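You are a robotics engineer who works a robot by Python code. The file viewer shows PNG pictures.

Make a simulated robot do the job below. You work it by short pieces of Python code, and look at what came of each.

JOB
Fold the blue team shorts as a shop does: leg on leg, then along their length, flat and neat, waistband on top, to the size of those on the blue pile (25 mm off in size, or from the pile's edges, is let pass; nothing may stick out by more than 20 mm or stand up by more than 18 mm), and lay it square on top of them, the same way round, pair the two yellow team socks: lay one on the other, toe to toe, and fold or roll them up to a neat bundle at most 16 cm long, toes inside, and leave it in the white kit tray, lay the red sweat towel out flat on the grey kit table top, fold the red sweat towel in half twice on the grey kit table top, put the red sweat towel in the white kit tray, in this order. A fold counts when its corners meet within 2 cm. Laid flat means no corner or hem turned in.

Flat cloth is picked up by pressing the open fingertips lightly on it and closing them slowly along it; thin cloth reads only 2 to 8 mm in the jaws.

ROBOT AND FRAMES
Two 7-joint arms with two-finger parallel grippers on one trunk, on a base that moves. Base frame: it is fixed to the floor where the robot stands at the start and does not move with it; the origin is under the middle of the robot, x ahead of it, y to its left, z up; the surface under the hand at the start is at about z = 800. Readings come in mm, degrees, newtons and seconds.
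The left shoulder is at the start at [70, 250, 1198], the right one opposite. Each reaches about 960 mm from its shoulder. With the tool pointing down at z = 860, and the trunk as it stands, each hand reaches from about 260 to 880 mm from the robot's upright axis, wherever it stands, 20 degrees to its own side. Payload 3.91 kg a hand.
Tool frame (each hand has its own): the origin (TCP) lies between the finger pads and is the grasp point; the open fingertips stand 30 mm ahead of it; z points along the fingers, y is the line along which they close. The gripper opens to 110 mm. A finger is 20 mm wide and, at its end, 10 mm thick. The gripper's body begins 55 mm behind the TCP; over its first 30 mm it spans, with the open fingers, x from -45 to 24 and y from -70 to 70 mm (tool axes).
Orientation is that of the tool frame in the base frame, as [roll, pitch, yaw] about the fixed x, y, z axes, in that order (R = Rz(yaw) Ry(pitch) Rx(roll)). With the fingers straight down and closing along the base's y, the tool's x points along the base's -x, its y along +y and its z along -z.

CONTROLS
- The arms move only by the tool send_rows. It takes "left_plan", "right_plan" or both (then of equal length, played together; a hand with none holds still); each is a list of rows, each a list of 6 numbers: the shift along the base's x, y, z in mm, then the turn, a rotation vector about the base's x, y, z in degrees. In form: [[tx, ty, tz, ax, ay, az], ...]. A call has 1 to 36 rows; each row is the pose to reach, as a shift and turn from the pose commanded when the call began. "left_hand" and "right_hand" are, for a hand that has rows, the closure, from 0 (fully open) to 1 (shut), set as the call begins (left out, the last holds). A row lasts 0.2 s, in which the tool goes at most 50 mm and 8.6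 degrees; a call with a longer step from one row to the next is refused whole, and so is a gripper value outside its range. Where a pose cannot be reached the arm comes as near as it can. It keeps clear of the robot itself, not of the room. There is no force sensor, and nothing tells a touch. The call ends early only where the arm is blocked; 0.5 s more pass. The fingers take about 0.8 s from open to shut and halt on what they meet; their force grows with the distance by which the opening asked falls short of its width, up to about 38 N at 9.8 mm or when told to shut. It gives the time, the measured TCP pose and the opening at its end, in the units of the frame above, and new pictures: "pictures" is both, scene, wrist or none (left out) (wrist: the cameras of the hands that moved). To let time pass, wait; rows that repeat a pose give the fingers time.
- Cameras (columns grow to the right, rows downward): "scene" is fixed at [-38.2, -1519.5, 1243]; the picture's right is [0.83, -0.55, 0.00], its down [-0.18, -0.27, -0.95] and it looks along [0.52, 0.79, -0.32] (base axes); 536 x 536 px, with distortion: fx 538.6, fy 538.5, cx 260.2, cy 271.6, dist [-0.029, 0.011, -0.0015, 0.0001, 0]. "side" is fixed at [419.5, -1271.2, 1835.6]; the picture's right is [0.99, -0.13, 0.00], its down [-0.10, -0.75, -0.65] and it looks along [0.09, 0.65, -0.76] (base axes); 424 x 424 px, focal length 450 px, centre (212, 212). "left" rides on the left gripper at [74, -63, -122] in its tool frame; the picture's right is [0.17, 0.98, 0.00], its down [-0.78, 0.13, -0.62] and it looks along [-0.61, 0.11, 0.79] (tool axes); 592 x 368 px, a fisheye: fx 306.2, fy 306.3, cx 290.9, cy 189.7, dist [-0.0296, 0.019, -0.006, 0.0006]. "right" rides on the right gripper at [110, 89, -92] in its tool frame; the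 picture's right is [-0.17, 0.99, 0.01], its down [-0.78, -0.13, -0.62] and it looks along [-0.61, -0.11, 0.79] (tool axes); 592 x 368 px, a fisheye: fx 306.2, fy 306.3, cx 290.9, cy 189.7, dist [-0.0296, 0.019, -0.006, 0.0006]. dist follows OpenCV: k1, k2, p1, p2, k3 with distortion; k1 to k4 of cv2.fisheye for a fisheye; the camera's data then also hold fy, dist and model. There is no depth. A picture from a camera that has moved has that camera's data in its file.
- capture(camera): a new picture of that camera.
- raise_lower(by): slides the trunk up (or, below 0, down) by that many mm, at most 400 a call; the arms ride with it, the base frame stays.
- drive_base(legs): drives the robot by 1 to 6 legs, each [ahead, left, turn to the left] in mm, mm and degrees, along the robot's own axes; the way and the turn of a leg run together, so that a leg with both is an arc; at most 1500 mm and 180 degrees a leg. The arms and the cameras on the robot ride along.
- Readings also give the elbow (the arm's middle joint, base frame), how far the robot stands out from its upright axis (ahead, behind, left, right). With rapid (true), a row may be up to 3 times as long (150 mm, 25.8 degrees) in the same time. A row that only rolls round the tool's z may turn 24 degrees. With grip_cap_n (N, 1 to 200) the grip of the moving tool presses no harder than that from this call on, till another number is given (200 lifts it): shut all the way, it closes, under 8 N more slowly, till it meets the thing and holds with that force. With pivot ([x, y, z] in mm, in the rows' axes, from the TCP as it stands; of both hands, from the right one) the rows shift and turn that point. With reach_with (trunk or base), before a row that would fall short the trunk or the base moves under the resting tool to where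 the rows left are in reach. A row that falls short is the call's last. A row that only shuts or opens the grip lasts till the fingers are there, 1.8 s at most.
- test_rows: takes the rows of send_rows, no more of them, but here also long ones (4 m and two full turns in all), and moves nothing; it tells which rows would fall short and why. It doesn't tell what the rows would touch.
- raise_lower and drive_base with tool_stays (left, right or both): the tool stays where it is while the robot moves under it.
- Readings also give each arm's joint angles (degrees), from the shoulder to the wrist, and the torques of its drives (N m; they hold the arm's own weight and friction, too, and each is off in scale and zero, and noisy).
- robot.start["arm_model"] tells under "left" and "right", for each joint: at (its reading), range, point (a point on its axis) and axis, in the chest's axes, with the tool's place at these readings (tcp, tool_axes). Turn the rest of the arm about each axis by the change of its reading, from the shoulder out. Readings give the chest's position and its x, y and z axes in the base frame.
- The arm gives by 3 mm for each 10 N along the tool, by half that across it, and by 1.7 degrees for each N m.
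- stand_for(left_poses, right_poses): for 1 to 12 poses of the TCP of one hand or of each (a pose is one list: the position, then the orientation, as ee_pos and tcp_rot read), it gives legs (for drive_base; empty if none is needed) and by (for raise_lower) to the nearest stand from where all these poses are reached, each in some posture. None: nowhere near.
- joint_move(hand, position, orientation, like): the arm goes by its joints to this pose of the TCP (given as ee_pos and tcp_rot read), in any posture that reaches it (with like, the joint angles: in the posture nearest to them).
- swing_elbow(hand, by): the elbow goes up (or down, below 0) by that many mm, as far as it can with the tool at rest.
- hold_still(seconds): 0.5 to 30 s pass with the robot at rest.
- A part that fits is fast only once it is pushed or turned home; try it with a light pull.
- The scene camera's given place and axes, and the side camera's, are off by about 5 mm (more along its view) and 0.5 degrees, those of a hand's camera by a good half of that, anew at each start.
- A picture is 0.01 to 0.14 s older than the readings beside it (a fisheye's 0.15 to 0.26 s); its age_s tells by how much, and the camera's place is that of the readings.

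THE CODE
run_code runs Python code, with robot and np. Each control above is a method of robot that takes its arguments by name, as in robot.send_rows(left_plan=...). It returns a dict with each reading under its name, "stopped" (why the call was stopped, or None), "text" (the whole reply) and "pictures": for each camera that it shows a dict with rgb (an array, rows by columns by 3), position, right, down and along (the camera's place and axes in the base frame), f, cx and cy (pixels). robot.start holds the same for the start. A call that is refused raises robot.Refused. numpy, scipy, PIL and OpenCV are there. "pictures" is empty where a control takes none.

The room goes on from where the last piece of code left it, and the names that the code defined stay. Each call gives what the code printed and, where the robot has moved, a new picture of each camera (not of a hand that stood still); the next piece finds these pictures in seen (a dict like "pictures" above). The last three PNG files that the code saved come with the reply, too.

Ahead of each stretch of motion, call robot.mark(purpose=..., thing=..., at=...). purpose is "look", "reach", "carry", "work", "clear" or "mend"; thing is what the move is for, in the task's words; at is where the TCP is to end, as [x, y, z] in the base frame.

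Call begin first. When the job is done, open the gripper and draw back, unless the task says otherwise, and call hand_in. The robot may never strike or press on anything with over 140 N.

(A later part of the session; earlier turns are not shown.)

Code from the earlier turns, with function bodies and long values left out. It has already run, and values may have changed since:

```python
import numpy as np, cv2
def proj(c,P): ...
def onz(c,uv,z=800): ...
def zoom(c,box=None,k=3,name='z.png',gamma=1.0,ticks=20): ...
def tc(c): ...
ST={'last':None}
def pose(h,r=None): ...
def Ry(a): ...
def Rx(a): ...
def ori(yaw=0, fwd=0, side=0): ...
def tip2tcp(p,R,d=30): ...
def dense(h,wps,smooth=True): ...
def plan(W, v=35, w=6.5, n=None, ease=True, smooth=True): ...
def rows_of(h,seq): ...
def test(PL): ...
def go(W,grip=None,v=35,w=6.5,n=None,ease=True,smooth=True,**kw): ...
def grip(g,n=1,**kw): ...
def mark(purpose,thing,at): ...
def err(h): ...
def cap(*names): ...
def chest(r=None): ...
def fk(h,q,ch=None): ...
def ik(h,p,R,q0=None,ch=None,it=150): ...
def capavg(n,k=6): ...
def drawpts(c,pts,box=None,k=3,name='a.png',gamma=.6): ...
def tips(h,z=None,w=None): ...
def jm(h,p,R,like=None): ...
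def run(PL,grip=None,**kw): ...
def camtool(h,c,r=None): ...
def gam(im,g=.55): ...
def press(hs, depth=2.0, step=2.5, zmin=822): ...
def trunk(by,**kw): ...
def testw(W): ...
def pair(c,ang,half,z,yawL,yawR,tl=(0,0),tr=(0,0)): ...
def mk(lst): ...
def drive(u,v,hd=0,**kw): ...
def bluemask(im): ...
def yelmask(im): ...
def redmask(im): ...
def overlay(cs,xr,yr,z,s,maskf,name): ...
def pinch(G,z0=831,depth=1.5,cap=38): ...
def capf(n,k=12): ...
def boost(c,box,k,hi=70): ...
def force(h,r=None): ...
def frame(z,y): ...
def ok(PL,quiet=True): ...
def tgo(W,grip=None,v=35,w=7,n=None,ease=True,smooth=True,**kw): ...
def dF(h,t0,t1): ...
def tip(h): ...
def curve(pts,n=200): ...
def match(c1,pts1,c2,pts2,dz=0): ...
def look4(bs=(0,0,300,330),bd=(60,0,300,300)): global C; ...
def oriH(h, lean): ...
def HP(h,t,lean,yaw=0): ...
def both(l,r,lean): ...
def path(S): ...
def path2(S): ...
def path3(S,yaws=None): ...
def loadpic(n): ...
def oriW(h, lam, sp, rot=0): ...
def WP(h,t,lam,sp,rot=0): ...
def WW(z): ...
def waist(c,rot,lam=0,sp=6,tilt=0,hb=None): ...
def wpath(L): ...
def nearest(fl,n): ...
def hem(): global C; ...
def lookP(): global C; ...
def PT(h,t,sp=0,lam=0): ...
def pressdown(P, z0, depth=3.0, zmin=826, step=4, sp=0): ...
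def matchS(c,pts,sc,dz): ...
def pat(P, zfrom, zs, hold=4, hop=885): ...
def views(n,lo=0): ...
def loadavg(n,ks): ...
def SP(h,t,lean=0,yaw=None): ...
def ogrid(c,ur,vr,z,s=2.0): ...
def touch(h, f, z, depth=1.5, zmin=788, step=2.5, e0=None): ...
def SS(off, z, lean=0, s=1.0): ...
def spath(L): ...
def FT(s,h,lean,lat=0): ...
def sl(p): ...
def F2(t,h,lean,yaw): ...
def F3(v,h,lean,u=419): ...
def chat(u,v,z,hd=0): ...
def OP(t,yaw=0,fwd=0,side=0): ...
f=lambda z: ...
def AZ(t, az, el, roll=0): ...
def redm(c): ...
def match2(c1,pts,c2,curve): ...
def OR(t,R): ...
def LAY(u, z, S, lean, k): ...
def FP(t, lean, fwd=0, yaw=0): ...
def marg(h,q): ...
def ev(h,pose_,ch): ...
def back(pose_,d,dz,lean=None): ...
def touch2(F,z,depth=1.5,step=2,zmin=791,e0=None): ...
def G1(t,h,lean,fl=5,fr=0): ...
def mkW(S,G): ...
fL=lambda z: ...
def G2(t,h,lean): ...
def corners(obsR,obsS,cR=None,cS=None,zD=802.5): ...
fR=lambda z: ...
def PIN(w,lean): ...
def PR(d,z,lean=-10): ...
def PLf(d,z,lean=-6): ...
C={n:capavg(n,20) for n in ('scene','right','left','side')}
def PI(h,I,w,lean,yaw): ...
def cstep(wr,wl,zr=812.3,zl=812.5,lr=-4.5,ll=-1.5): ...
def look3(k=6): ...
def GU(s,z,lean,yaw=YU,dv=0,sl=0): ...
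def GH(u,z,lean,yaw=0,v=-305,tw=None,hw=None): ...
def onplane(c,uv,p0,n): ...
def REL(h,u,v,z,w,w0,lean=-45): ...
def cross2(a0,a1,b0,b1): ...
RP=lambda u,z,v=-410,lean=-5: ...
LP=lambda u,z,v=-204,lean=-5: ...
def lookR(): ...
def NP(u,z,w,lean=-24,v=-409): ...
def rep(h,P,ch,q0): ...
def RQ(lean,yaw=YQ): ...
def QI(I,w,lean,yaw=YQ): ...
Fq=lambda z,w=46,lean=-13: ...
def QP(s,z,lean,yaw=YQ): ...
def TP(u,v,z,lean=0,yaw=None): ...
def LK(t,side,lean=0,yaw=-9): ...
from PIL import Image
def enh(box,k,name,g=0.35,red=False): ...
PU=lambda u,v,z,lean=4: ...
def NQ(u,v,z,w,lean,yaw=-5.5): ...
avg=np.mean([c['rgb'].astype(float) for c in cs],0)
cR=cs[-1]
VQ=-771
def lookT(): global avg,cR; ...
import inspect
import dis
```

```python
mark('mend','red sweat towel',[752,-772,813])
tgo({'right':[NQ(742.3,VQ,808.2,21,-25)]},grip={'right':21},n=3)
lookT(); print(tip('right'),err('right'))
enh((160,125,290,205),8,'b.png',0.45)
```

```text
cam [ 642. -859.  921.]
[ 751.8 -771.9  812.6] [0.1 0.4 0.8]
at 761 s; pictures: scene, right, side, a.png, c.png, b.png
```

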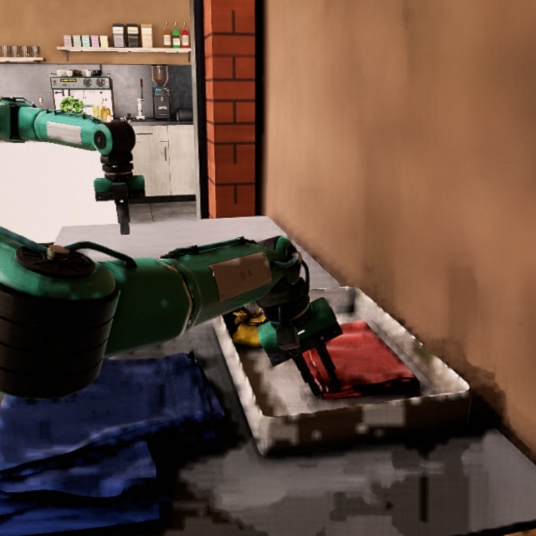

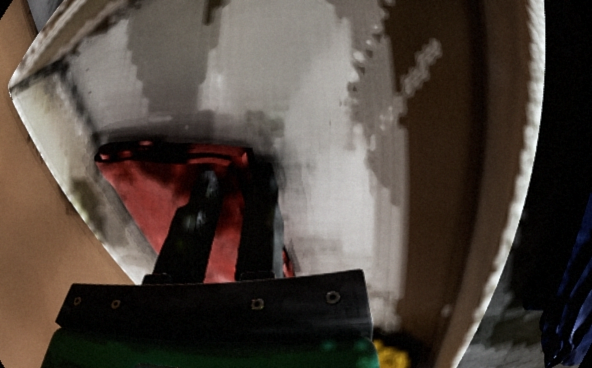

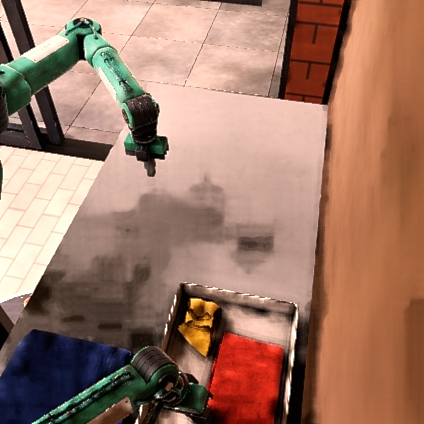

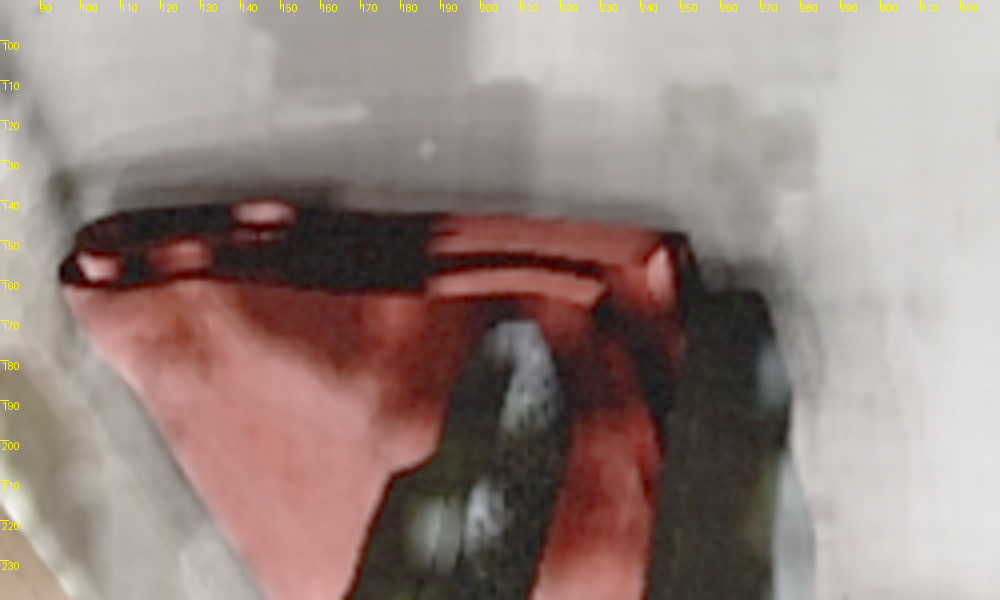

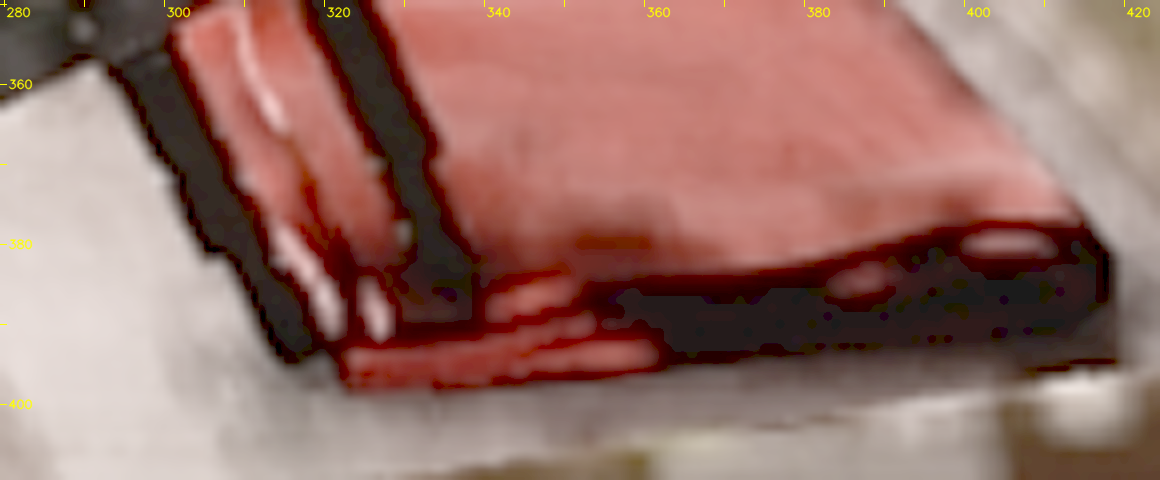

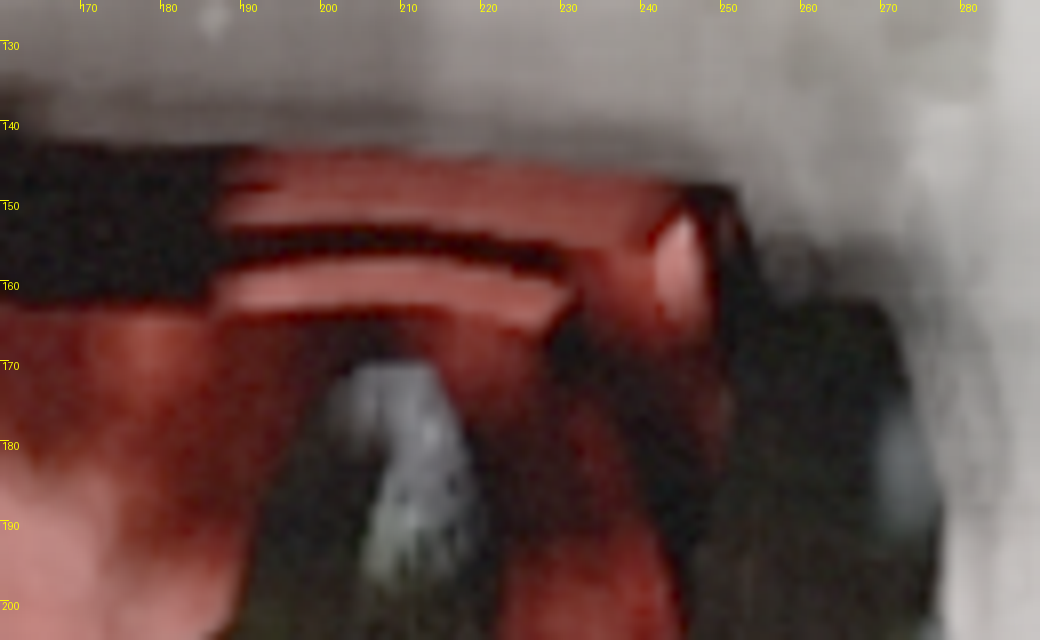

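```python
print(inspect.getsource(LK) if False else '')
mark('clear','red sweat towel',[800,-775,868])
tgo({'right':[NQ(741,VQ,816,21,-25),NQ(742,VQ,840,21,-20),LK([790,-775,868],35)]},v=22)
lookT(); print(tip('right'),err('right'))
Image.fromarray((255*(avg/255)**0.5).clip(0,255).astype(np.uint8)).resize((1184,736),Image.BICUBIC).save('a.png')
```

```text
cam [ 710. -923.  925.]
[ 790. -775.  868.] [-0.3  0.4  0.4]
at 763 s; pictures: scene, right, side, c.png, a.png
```

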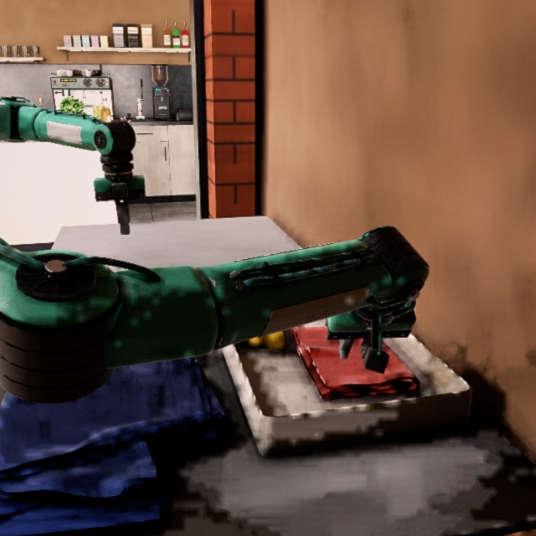

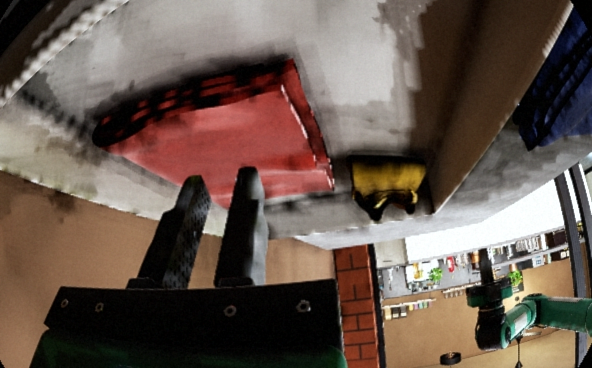

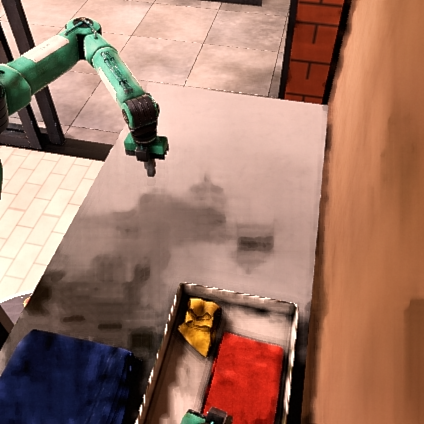

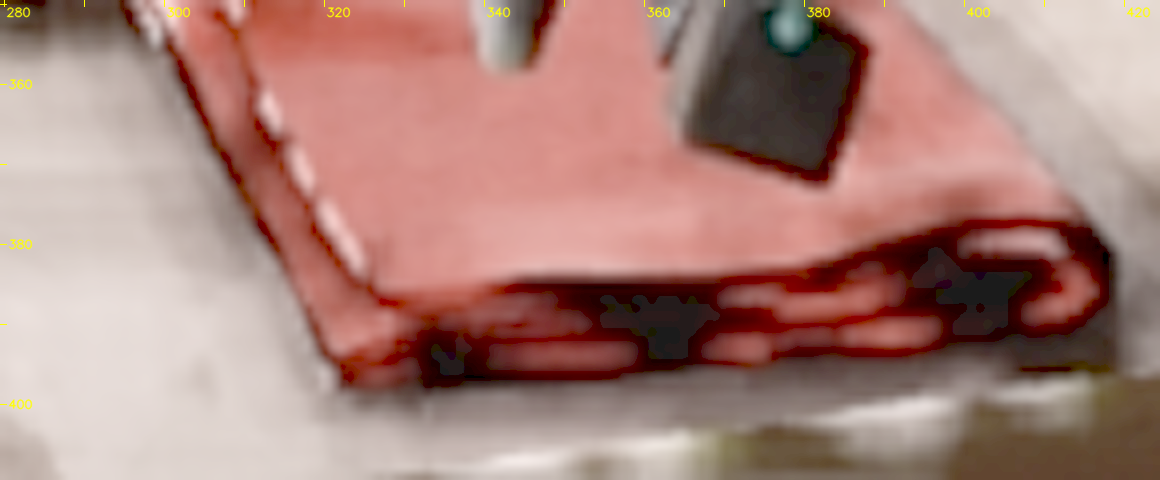

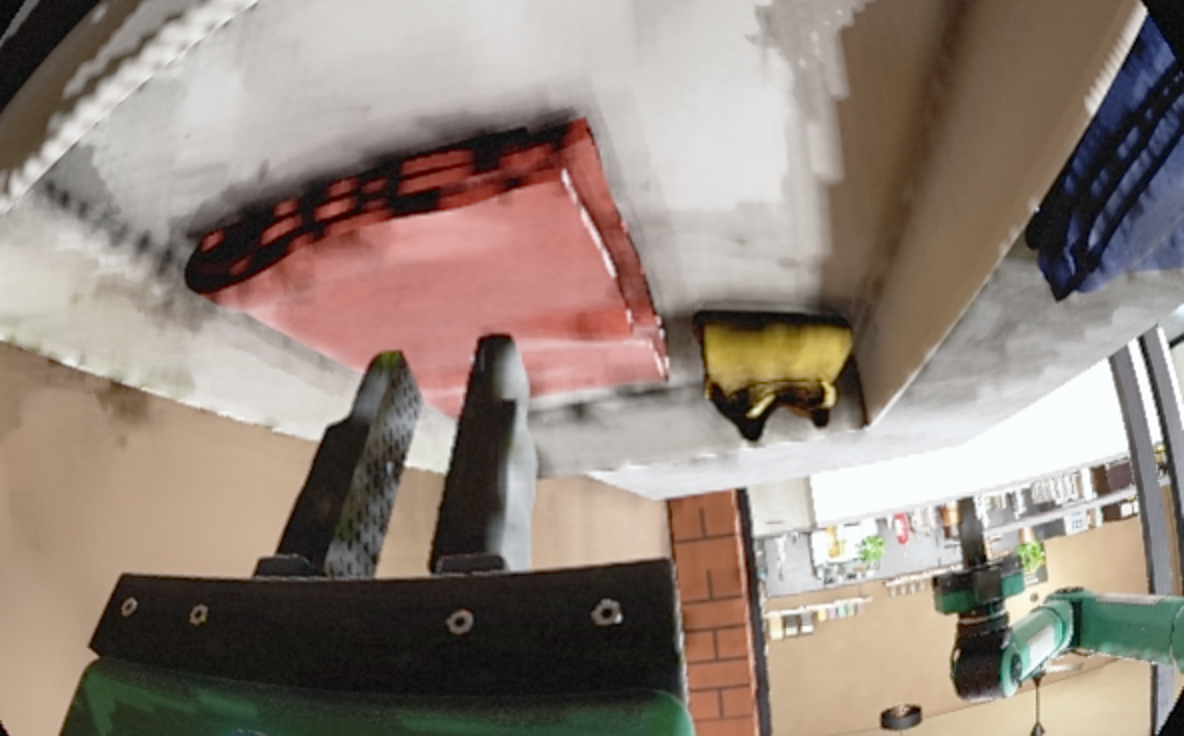

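```python
cs=[tc(robot.capture(camera='right')['pictures']['right']) for i in range(40)]
avg=np.mean([c['rgb'].astype(float) for c in cs],0); cR=cs[-1]
enh((215,40,315,115),11,'a.png',0.4)
enh((215,40,315,115),11,'b.png',0.4,red=True)
C['scene']=capavg('scene',40)
zoom(C['scene'],(305,370,375,405),16,'c.png',0.35,5)
for p in ((740,-790,805),(750,-790,805),(760,-790,805),(750,-789,817)):
    print(p,proj(cR,np.array([p],float)).round(1),proj(C['scene'],np.array([p],float)).round(1))
```

```text
(740, -790, 805) [[289.4  59.8]] [[324.1 403.3]]
(750, -790, 805) [[273.2  64.4]] [[330.6 402.4]]
(760, -790, 805) [[257.4  69.1]] [[336.9 401.6]]
(750, -789, 817) [[275.2  80.9]] [[330.7 395. ]]
at 763 s; pictures: a.png, b.png, c.png
```

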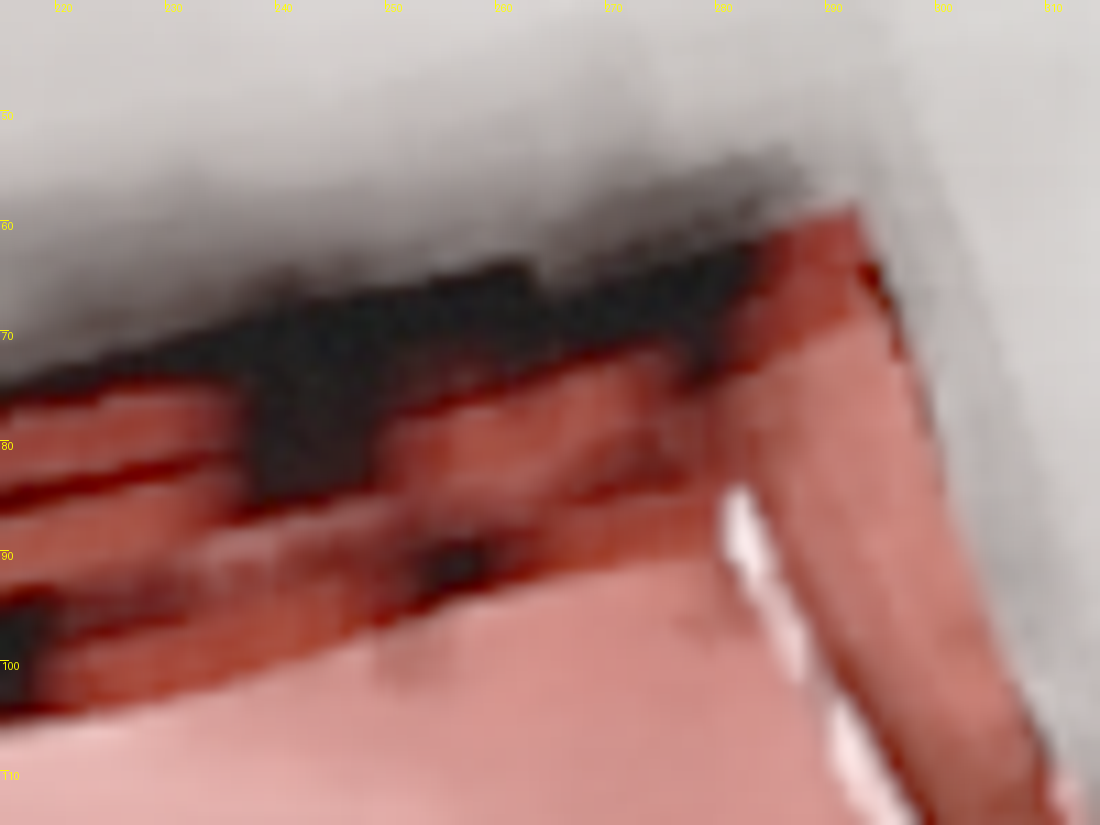

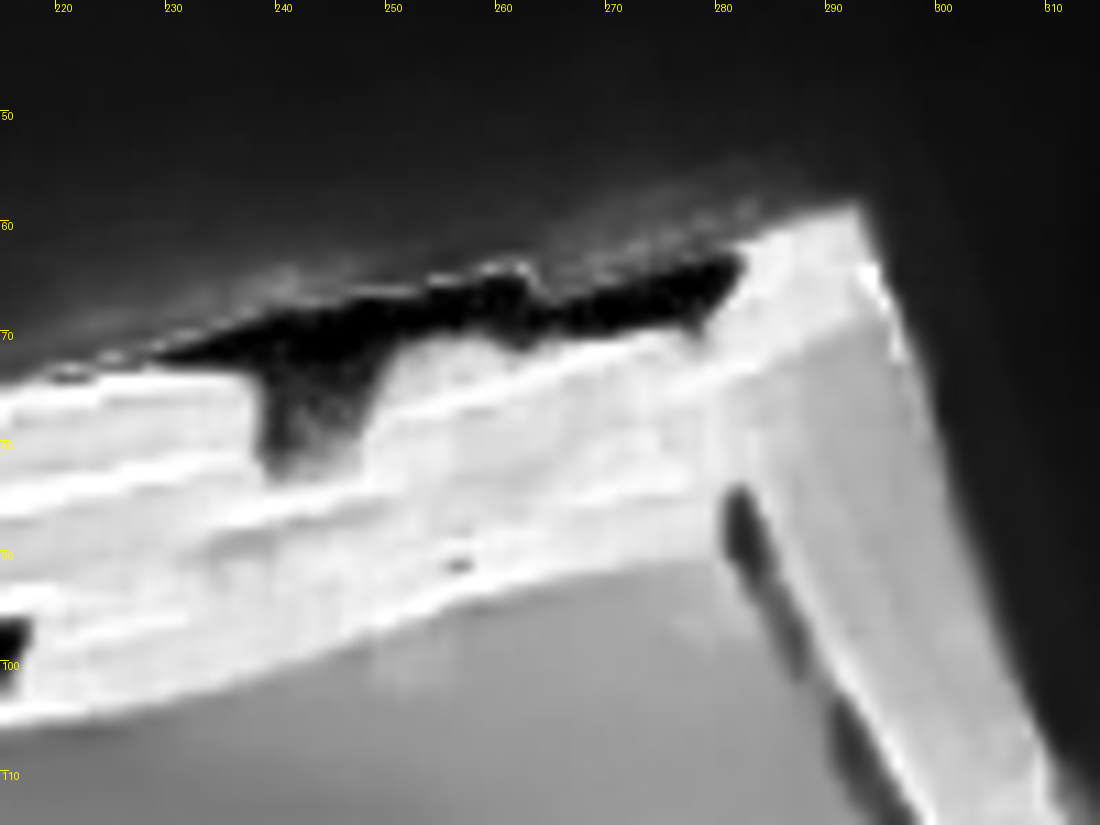

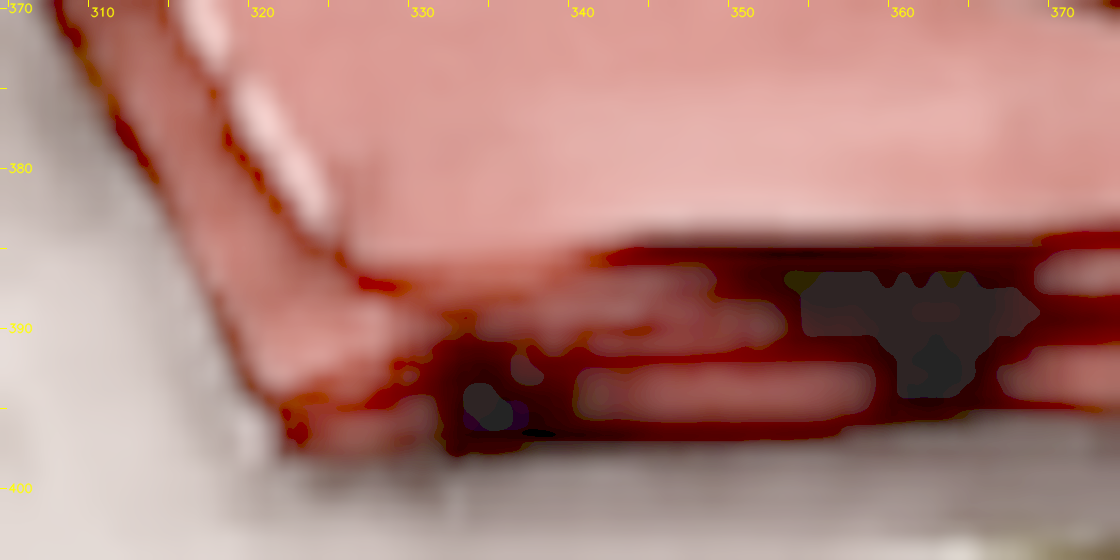

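```python
for n,p,z in (('A',(293,58.3),803.5),('A',(293,58.3),805),('Btop',(295.5,68),811),('D',(263,63.5),803),('D',(263,63.5),804),('C',(281,84),815),('Ctop',(281,90),818)):
    print(n,p,z,onz(cR,p,z).round(1))
enh((60,80,200,170),8,'a.png',0.4)
C['side']=capavg('side',16)
zoom(C['side'],(170,290,320,424),7,'b.png',0.6,10)
zoom(C['scene'],(380,355,460,410),14,'c.png',0.4,5)
```

```text
A (293, 58.3) 803.5 [[ 738.  -788.8  803.5]]
A (293, 58.3) 805 [[ 737.6 -790.5  805. ]]
Btop (295.5, 68) 811 [[ 737.4 -788.3  811. ]]
D (263, 63.5) 803 [[ 755.8 -791.2  803. ]]
D (263, 63.5) 804 [[ 755.5 -792.3  804. ]]
C (281, 84) 815 [[ 748.7 -782.1  815. ]]
Ctop (281, 90) 818 [[ 749.6 -780.3  818. ]]
at 763 s; pictures: a.png, b.png, c.png
```

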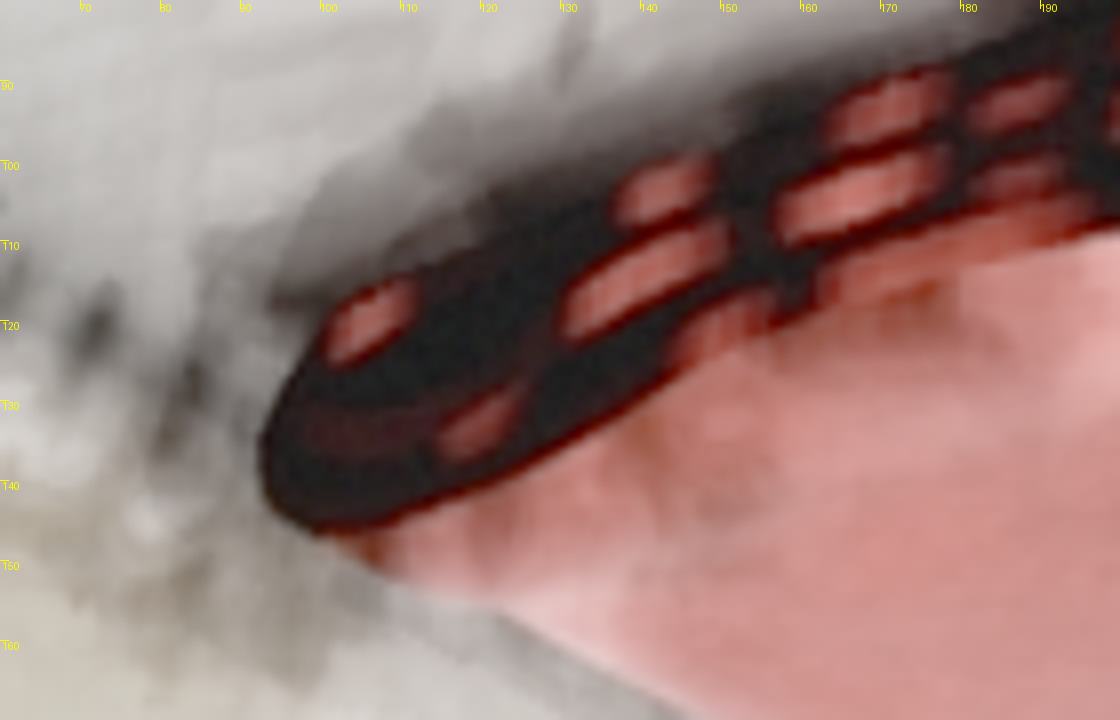

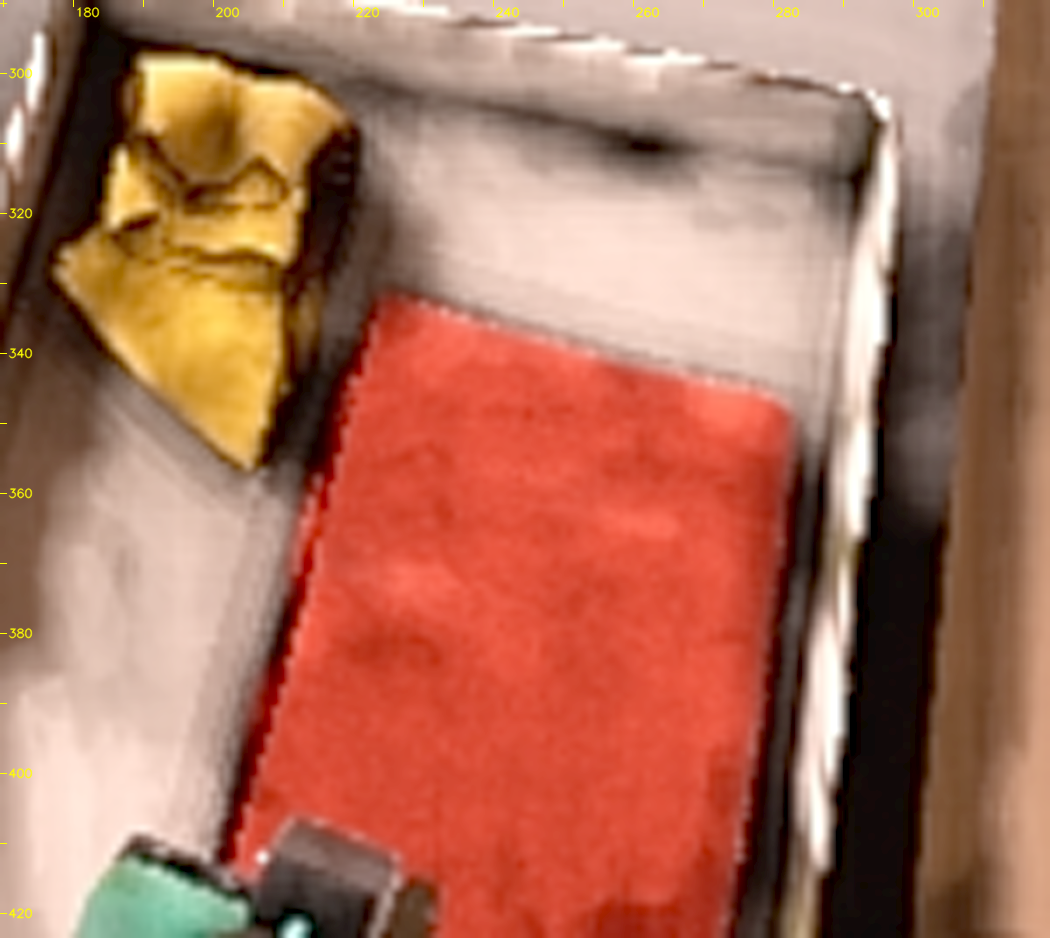

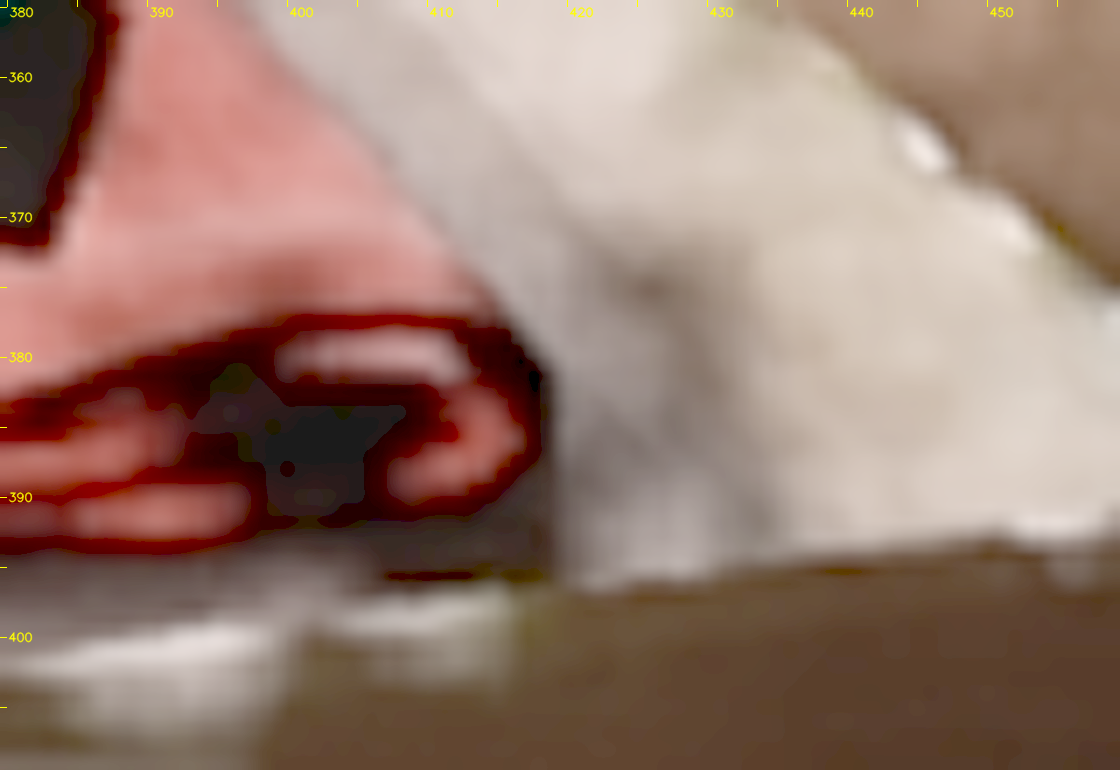

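```python
p,R=NQ(740,-775,807.5,40,-28); print(p.round(1)); print(np.round(R if isinstance(R,np.ndarray) else R.as_matrix(),3))
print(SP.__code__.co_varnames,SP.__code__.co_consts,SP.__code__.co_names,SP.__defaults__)
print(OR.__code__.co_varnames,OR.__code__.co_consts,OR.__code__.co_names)
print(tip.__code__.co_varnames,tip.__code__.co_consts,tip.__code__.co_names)
p,R=pose('right'); R=R if isinstance(R,np.ndarray) else R.as_matrix()
print(p.round(1), (R.T@(cR['position']-p)).round(1), (R.T@(tip('right')-p)).round(1))
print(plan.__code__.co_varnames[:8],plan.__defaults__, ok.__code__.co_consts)
```

```text
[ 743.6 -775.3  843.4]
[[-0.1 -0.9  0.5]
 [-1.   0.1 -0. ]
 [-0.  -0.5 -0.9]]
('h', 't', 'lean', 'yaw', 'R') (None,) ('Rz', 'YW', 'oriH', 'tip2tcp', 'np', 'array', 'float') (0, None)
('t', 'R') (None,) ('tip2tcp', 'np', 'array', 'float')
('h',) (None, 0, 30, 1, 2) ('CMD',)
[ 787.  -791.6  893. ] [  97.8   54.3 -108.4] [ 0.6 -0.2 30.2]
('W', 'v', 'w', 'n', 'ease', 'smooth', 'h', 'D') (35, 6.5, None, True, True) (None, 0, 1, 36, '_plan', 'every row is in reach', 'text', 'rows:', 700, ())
at 763 s; pictures: none, as the robot has not moved
```

```python
r=robot.capture(camera='right'); c=r['pictures']['right']
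print({k:(np.round(v,3) if k!='rgb' and not isinstance(v,str) else None) for k,v in c.items()})
print(r['text'][:1500])
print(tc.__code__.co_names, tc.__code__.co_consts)
```

```text
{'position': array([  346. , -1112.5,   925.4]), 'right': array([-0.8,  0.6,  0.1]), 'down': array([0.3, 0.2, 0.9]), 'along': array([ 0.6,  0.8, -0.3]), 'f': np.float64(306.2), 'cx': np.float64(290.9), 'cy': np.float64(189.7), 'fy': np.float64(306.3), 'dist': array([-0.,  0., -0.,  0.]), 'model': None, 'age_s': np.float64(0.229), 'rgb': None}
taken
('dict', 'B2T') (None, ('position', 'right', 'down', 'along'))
at 763 s; pictures: none, as the robot has not moved
```

```python
p,R=pose('right'); R=R if isinstance(R,np.ndarray) else R.as_matrix()
pts=np.array([p+R@np.array([x,y,30.]) for y in (-20.5,-10.5,10.5,20.5) for x in (-10,10)])
print(proj(cR,pts).round(1))
print(np.round(R.T@cR['along'],2),np.round(R.T@cR['right'],2))
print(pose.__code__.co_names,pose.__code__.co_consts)
enh((160,140,300,230),7,'a.png',0.5)
```

```text
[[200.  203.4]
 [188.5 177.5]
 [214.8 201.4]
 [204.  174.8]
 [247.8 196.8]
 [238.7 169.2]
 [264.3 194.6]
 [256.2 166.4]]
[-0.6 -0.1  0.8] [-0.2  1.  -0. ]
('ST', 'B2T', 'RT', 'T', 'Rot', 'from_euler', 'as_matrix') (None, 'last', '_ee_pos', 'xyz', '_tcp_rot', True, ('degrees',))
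at 763 s; pictures: a.png
```

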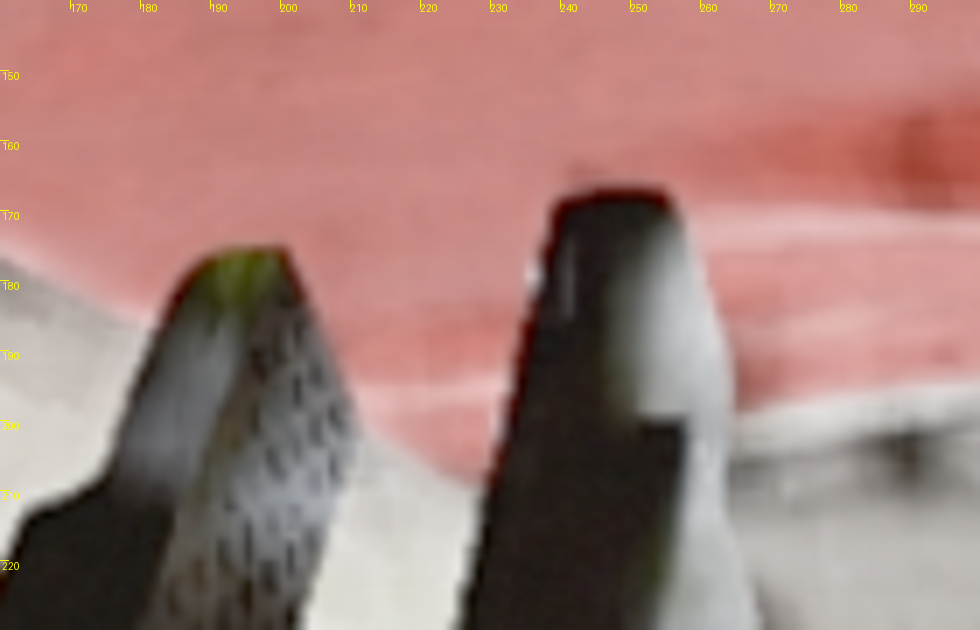

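```python
VQ=-775; YQ=-4.5
mark('mend','red sweat towel',[767,-776,817])
tgo({'right':[NQ(738,VQ,850,42,-20,YQ),NQ(731,VQ,822,42,-27,YQ),NQ(731,VQ,807.0,42,-27,YQ)]},grip={'right':42},v=22)
print(err('right'))
tgo({'right':[NQ(749,VQ,807.0,42,-27,YQ)]},v=4)
lookT(); print(tip('right'),err('right'))
enh((160,125,290,205),8,'b.png',0.45)
```

```text
[0.3 0.8 0.8]
cam [ 655. -865.  922.]
[ 767.7 -776.5  816.5] [-1.3  0.4  0.7]
at 767 s; pictures: scene, right, side, a.png, c.png, b.png
```

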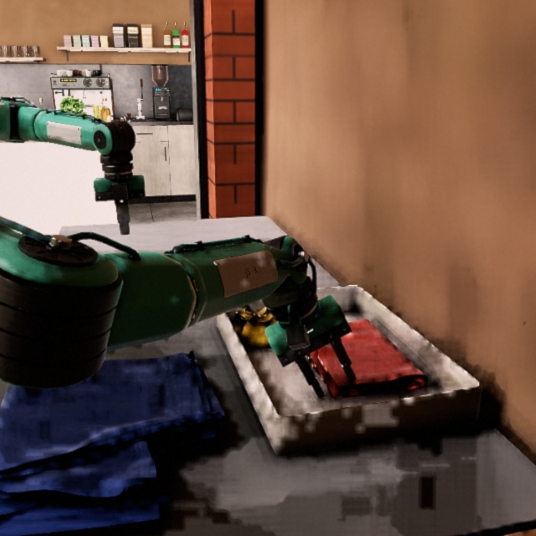

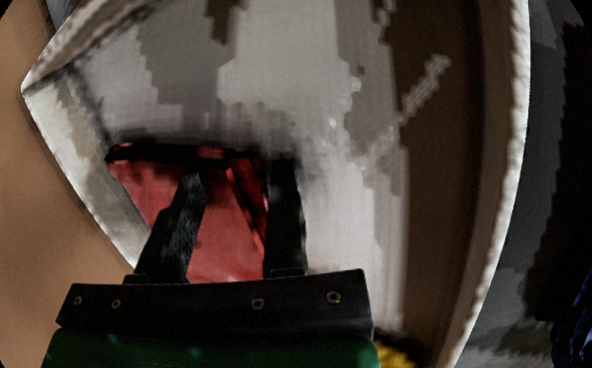

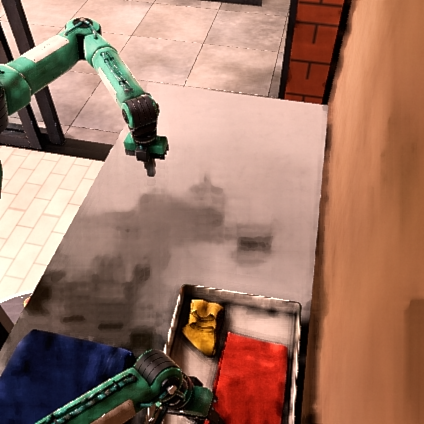

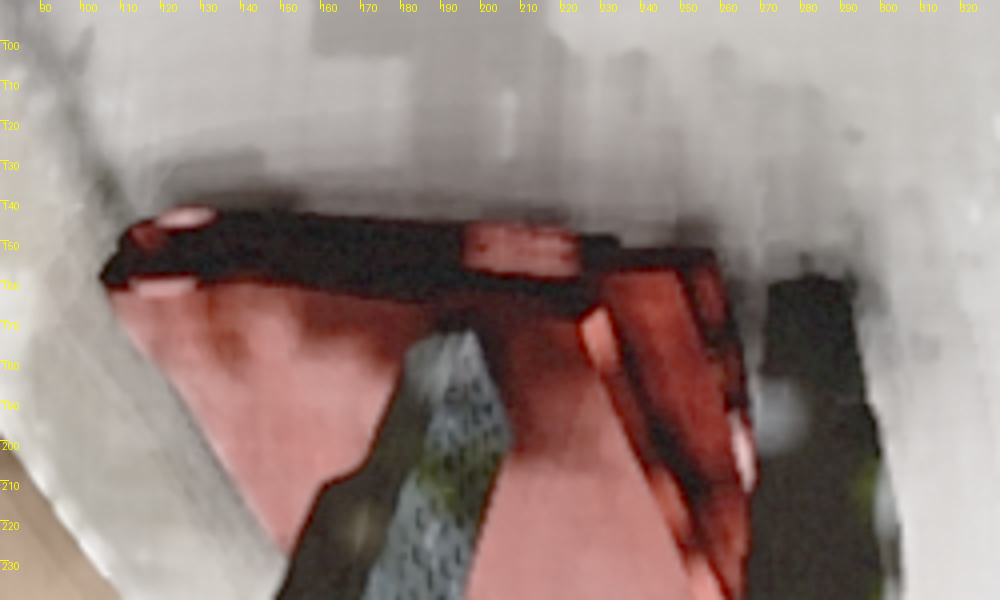

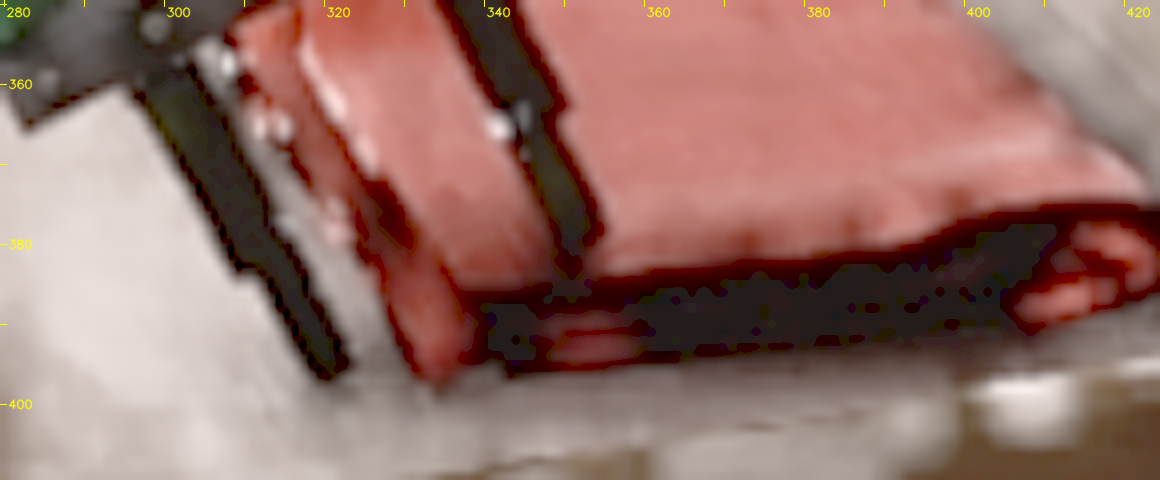

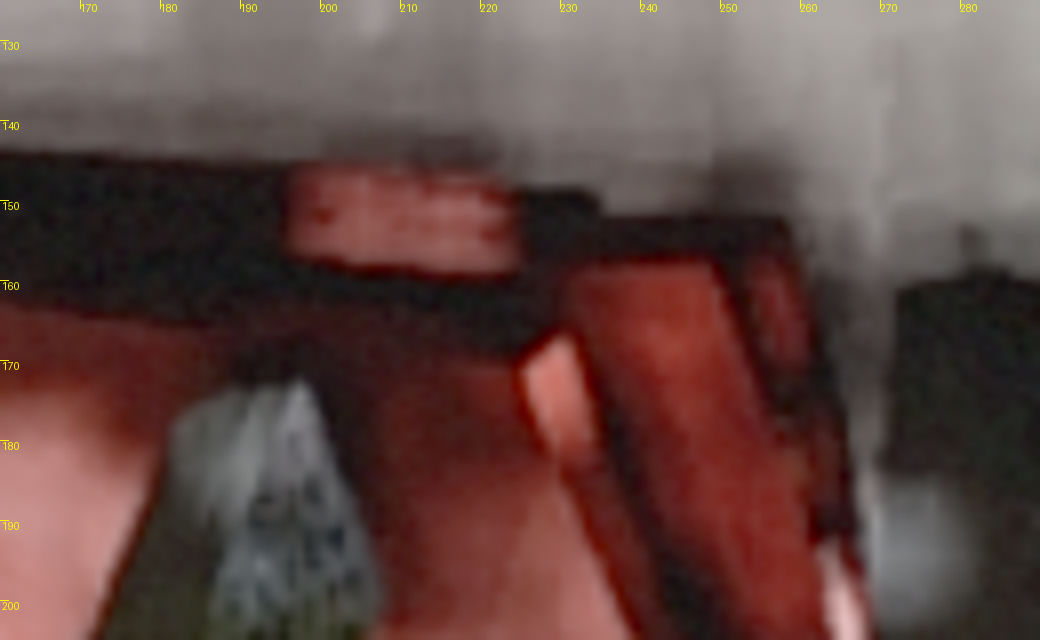

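```python
S0={k:tc(v) for k,v in robot.start['pictures'].items()}; print(S0.keys())
C['side']=capavg('side',16)
zoom(S0['scene'],(190,270,500,470),4,'a.png',0.7,10)
zoom(C['scene'],(190,270,500,470),4,'b.png',0.7,10)
a=Image.fromarray(S0['side']['rgb'].astype(np.uint8)).crop((110,264,330,424)).resize((880,640),Image.BICUBIC)
b=Image.fromarray(C['side']['rgb'].astype(np.uint8)).crop((110,264,330,424)).resize((880,640),Image.BICUBIC)
im=Image.new('RGB',(1760,640)); im.paste(a,(0,0)); im.paste(b,(880,0)); im.save('c.png')
```

```text
dict_keys(['scene', 'right', 'left', 'side'])
at 767 s; pictures: a.png, b.png, c.png
```

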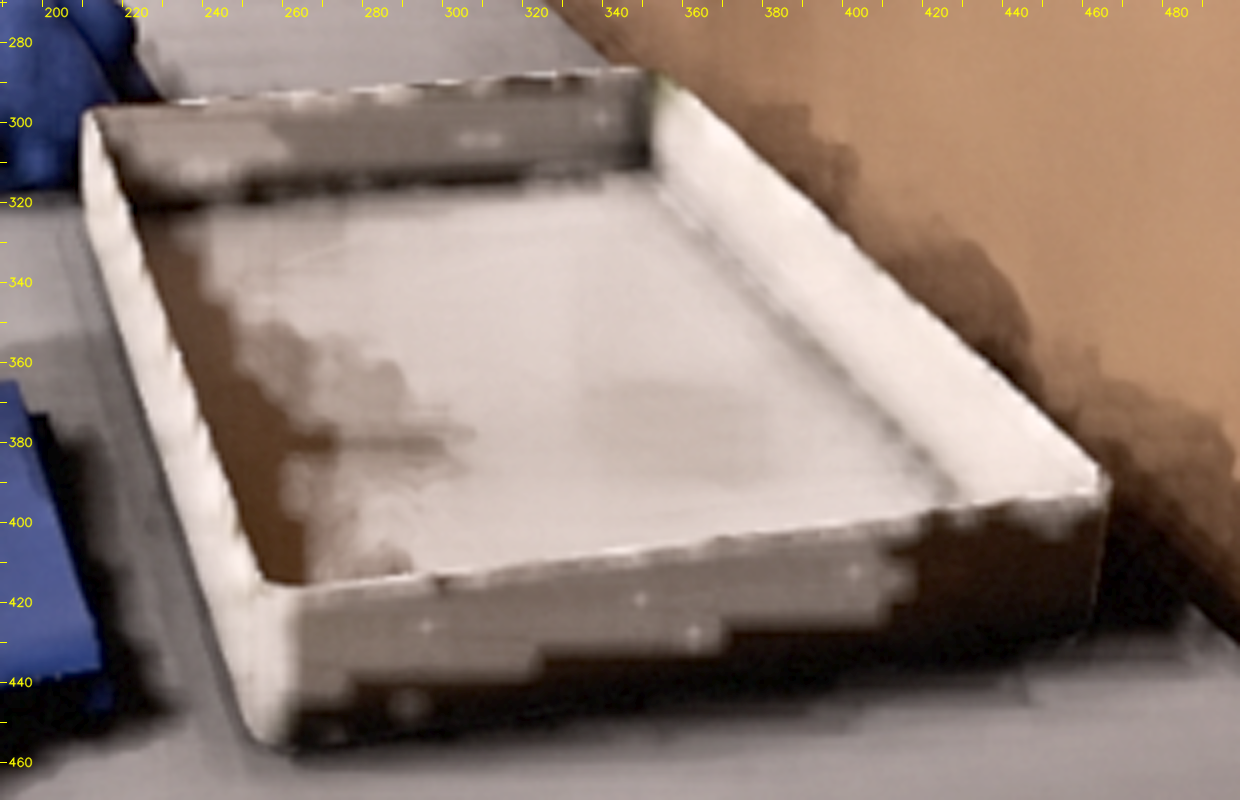

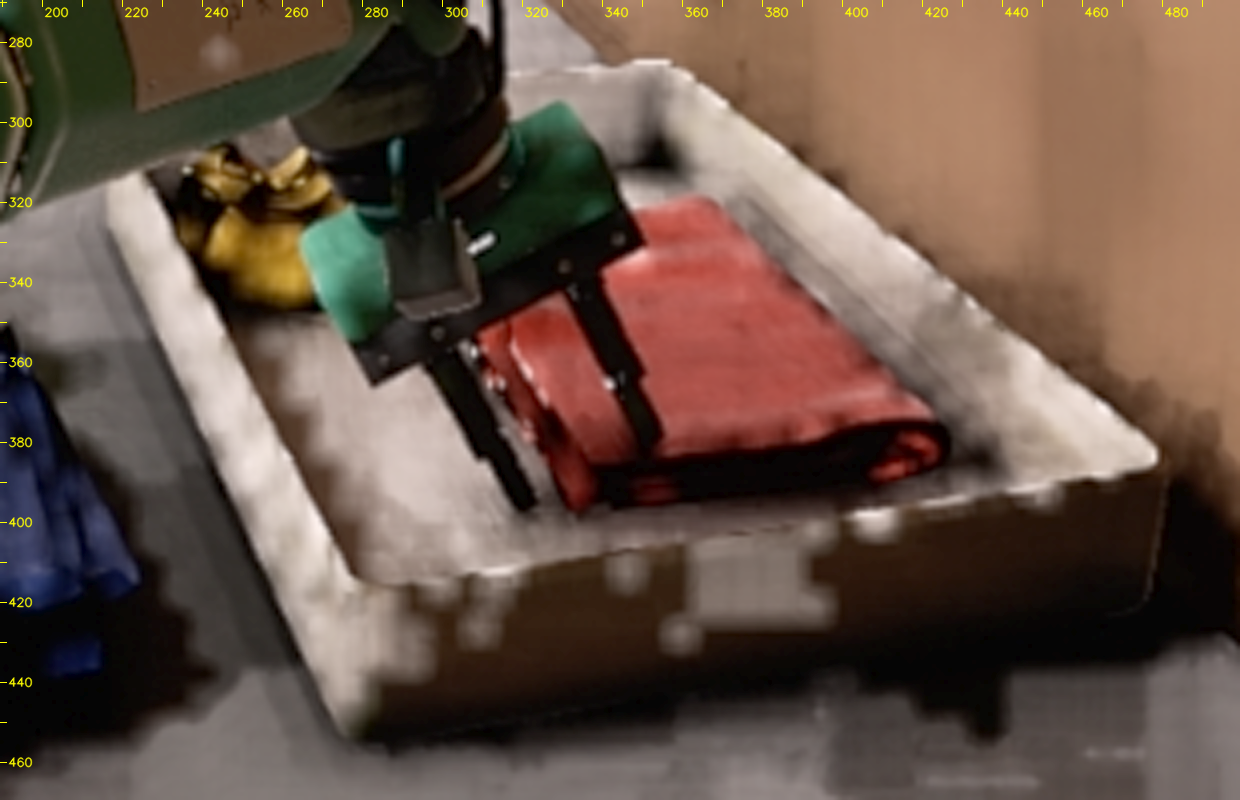

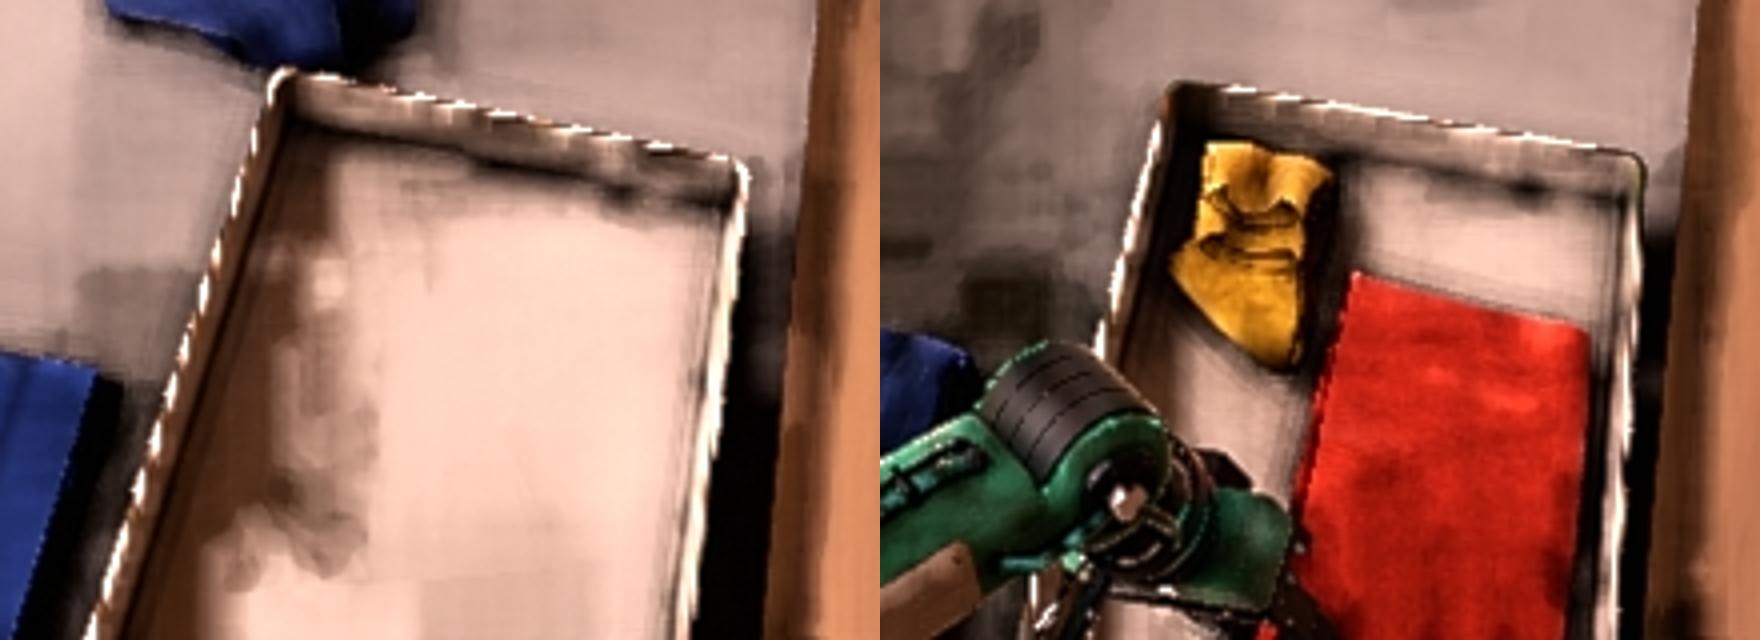

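```python
for n,a,b in (('near-right',(255,416),(278,415.5)),('far-right',(466,390),(478.5,384.5)),('far-left',(352,287),(357,285))):
    A_=onz(S0['scene'],a,862)[0]; B_=onz(C['scene'],b,862)[0]; print(n,A_.round(0),B_.round(0),(B_-A_).round(0))
for n,a,b in (('near-left',(110+282/4,264+72/4),(110+(1176-880)/4,264+84/4)),('far-left',(110+742/4,264+165/4),(110+(1638-880)/4,264+155/4))):
    A_=onz(S0['side'],a,862)[0]; B_=onz(C['side'],b,862)[0]; print(n,A_.round(0),B_.round(0),(B_-A_).round(0))
p,R=pose('right')
for y in (-70,70):
  for x in (-45,24): print((p+R@np.array([x,y,-55.])).round(0))
print([ (p+R@np.array([x,y,30.])).round(1) for x in (-10,10) for y in (21,31)])
print(ST['last']['text'][:1500])
```

```text
near-right [ 615. -882.  862.] [ 643. -887.  862.] [28. -5.  0.]
far-right [ 904. -888.  862.] [ 929. -880.  862.] [25.  9.  0.]
far-left [ 908. -480.  862.] [ 922. -472.  862.] [15.  9.  0.]
near-left [ 624. -476.  862.] [ 634. -482.  862.] [11. -6. -0.]
far-left [ 912. -477.  862.] [ 921. -468.  862.] [ 9.  9. -0.]
[ 794. -733.  925.]
[ 789. -802.  925.]
[ 669. -723.  862.]
[ 664. -792.  862.]
[array([ 748.3, -764.6,  807.7]), array([ 739.4, -763.9,  803.3]), array([ 746.8, -784.6,  807.8]), array([ 737.9, -783.9,  803.3])]
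time_s: 766.8
left_ee_pos: [365.1, -322.9, 948.8]
left_tcp_rot: [178.2, 0.0, 69.7]
left_gripper_width: 0.0
left_joint angles: [75.5, 79.8, -82.6, 128.4, 82.2, -85.0, -41.4]
left_joint torques: [13.87, 4.05, 8.8, 0.82, 0.2, 0.01, -0.14]
left_elbow: [204.1, 16.0, 1166.9]
right_ee_pos: [437.2, -988.0, 844.0]
right_tcp_rot: [-153.3, -0.1, -114.8]
right_gripper_width: 42.1
right_joint angles: [71.5, 37.6, -87.6, 86.0, 52.3, -65.5, -29.0]
right_joint torques: [22.41, 0.6, 7.8, 1.93, -0.38, 0.32, -0.13]
right_elbow: [28.9, -1110.9, 1084.1]
right joints allow a turn about the tool's z of: [260.0, -160.0]
trunk travel left (down, up): [-622.0, 318.0]
robot x, y, heading: [-165.8, -527.8, -20.3]
stands out: [760.0, 290.0, 720.0, 550.0]
chest position: [-161.3, -531.0, 1186.9]
chest axes: [[0.9389, -0.3442, -0.0028], [0.3442, 0.9389, -0.0008], [0.0029, -0.0002, 1.0]]
at 767 s; pictures: none, as the robot has not moved
```

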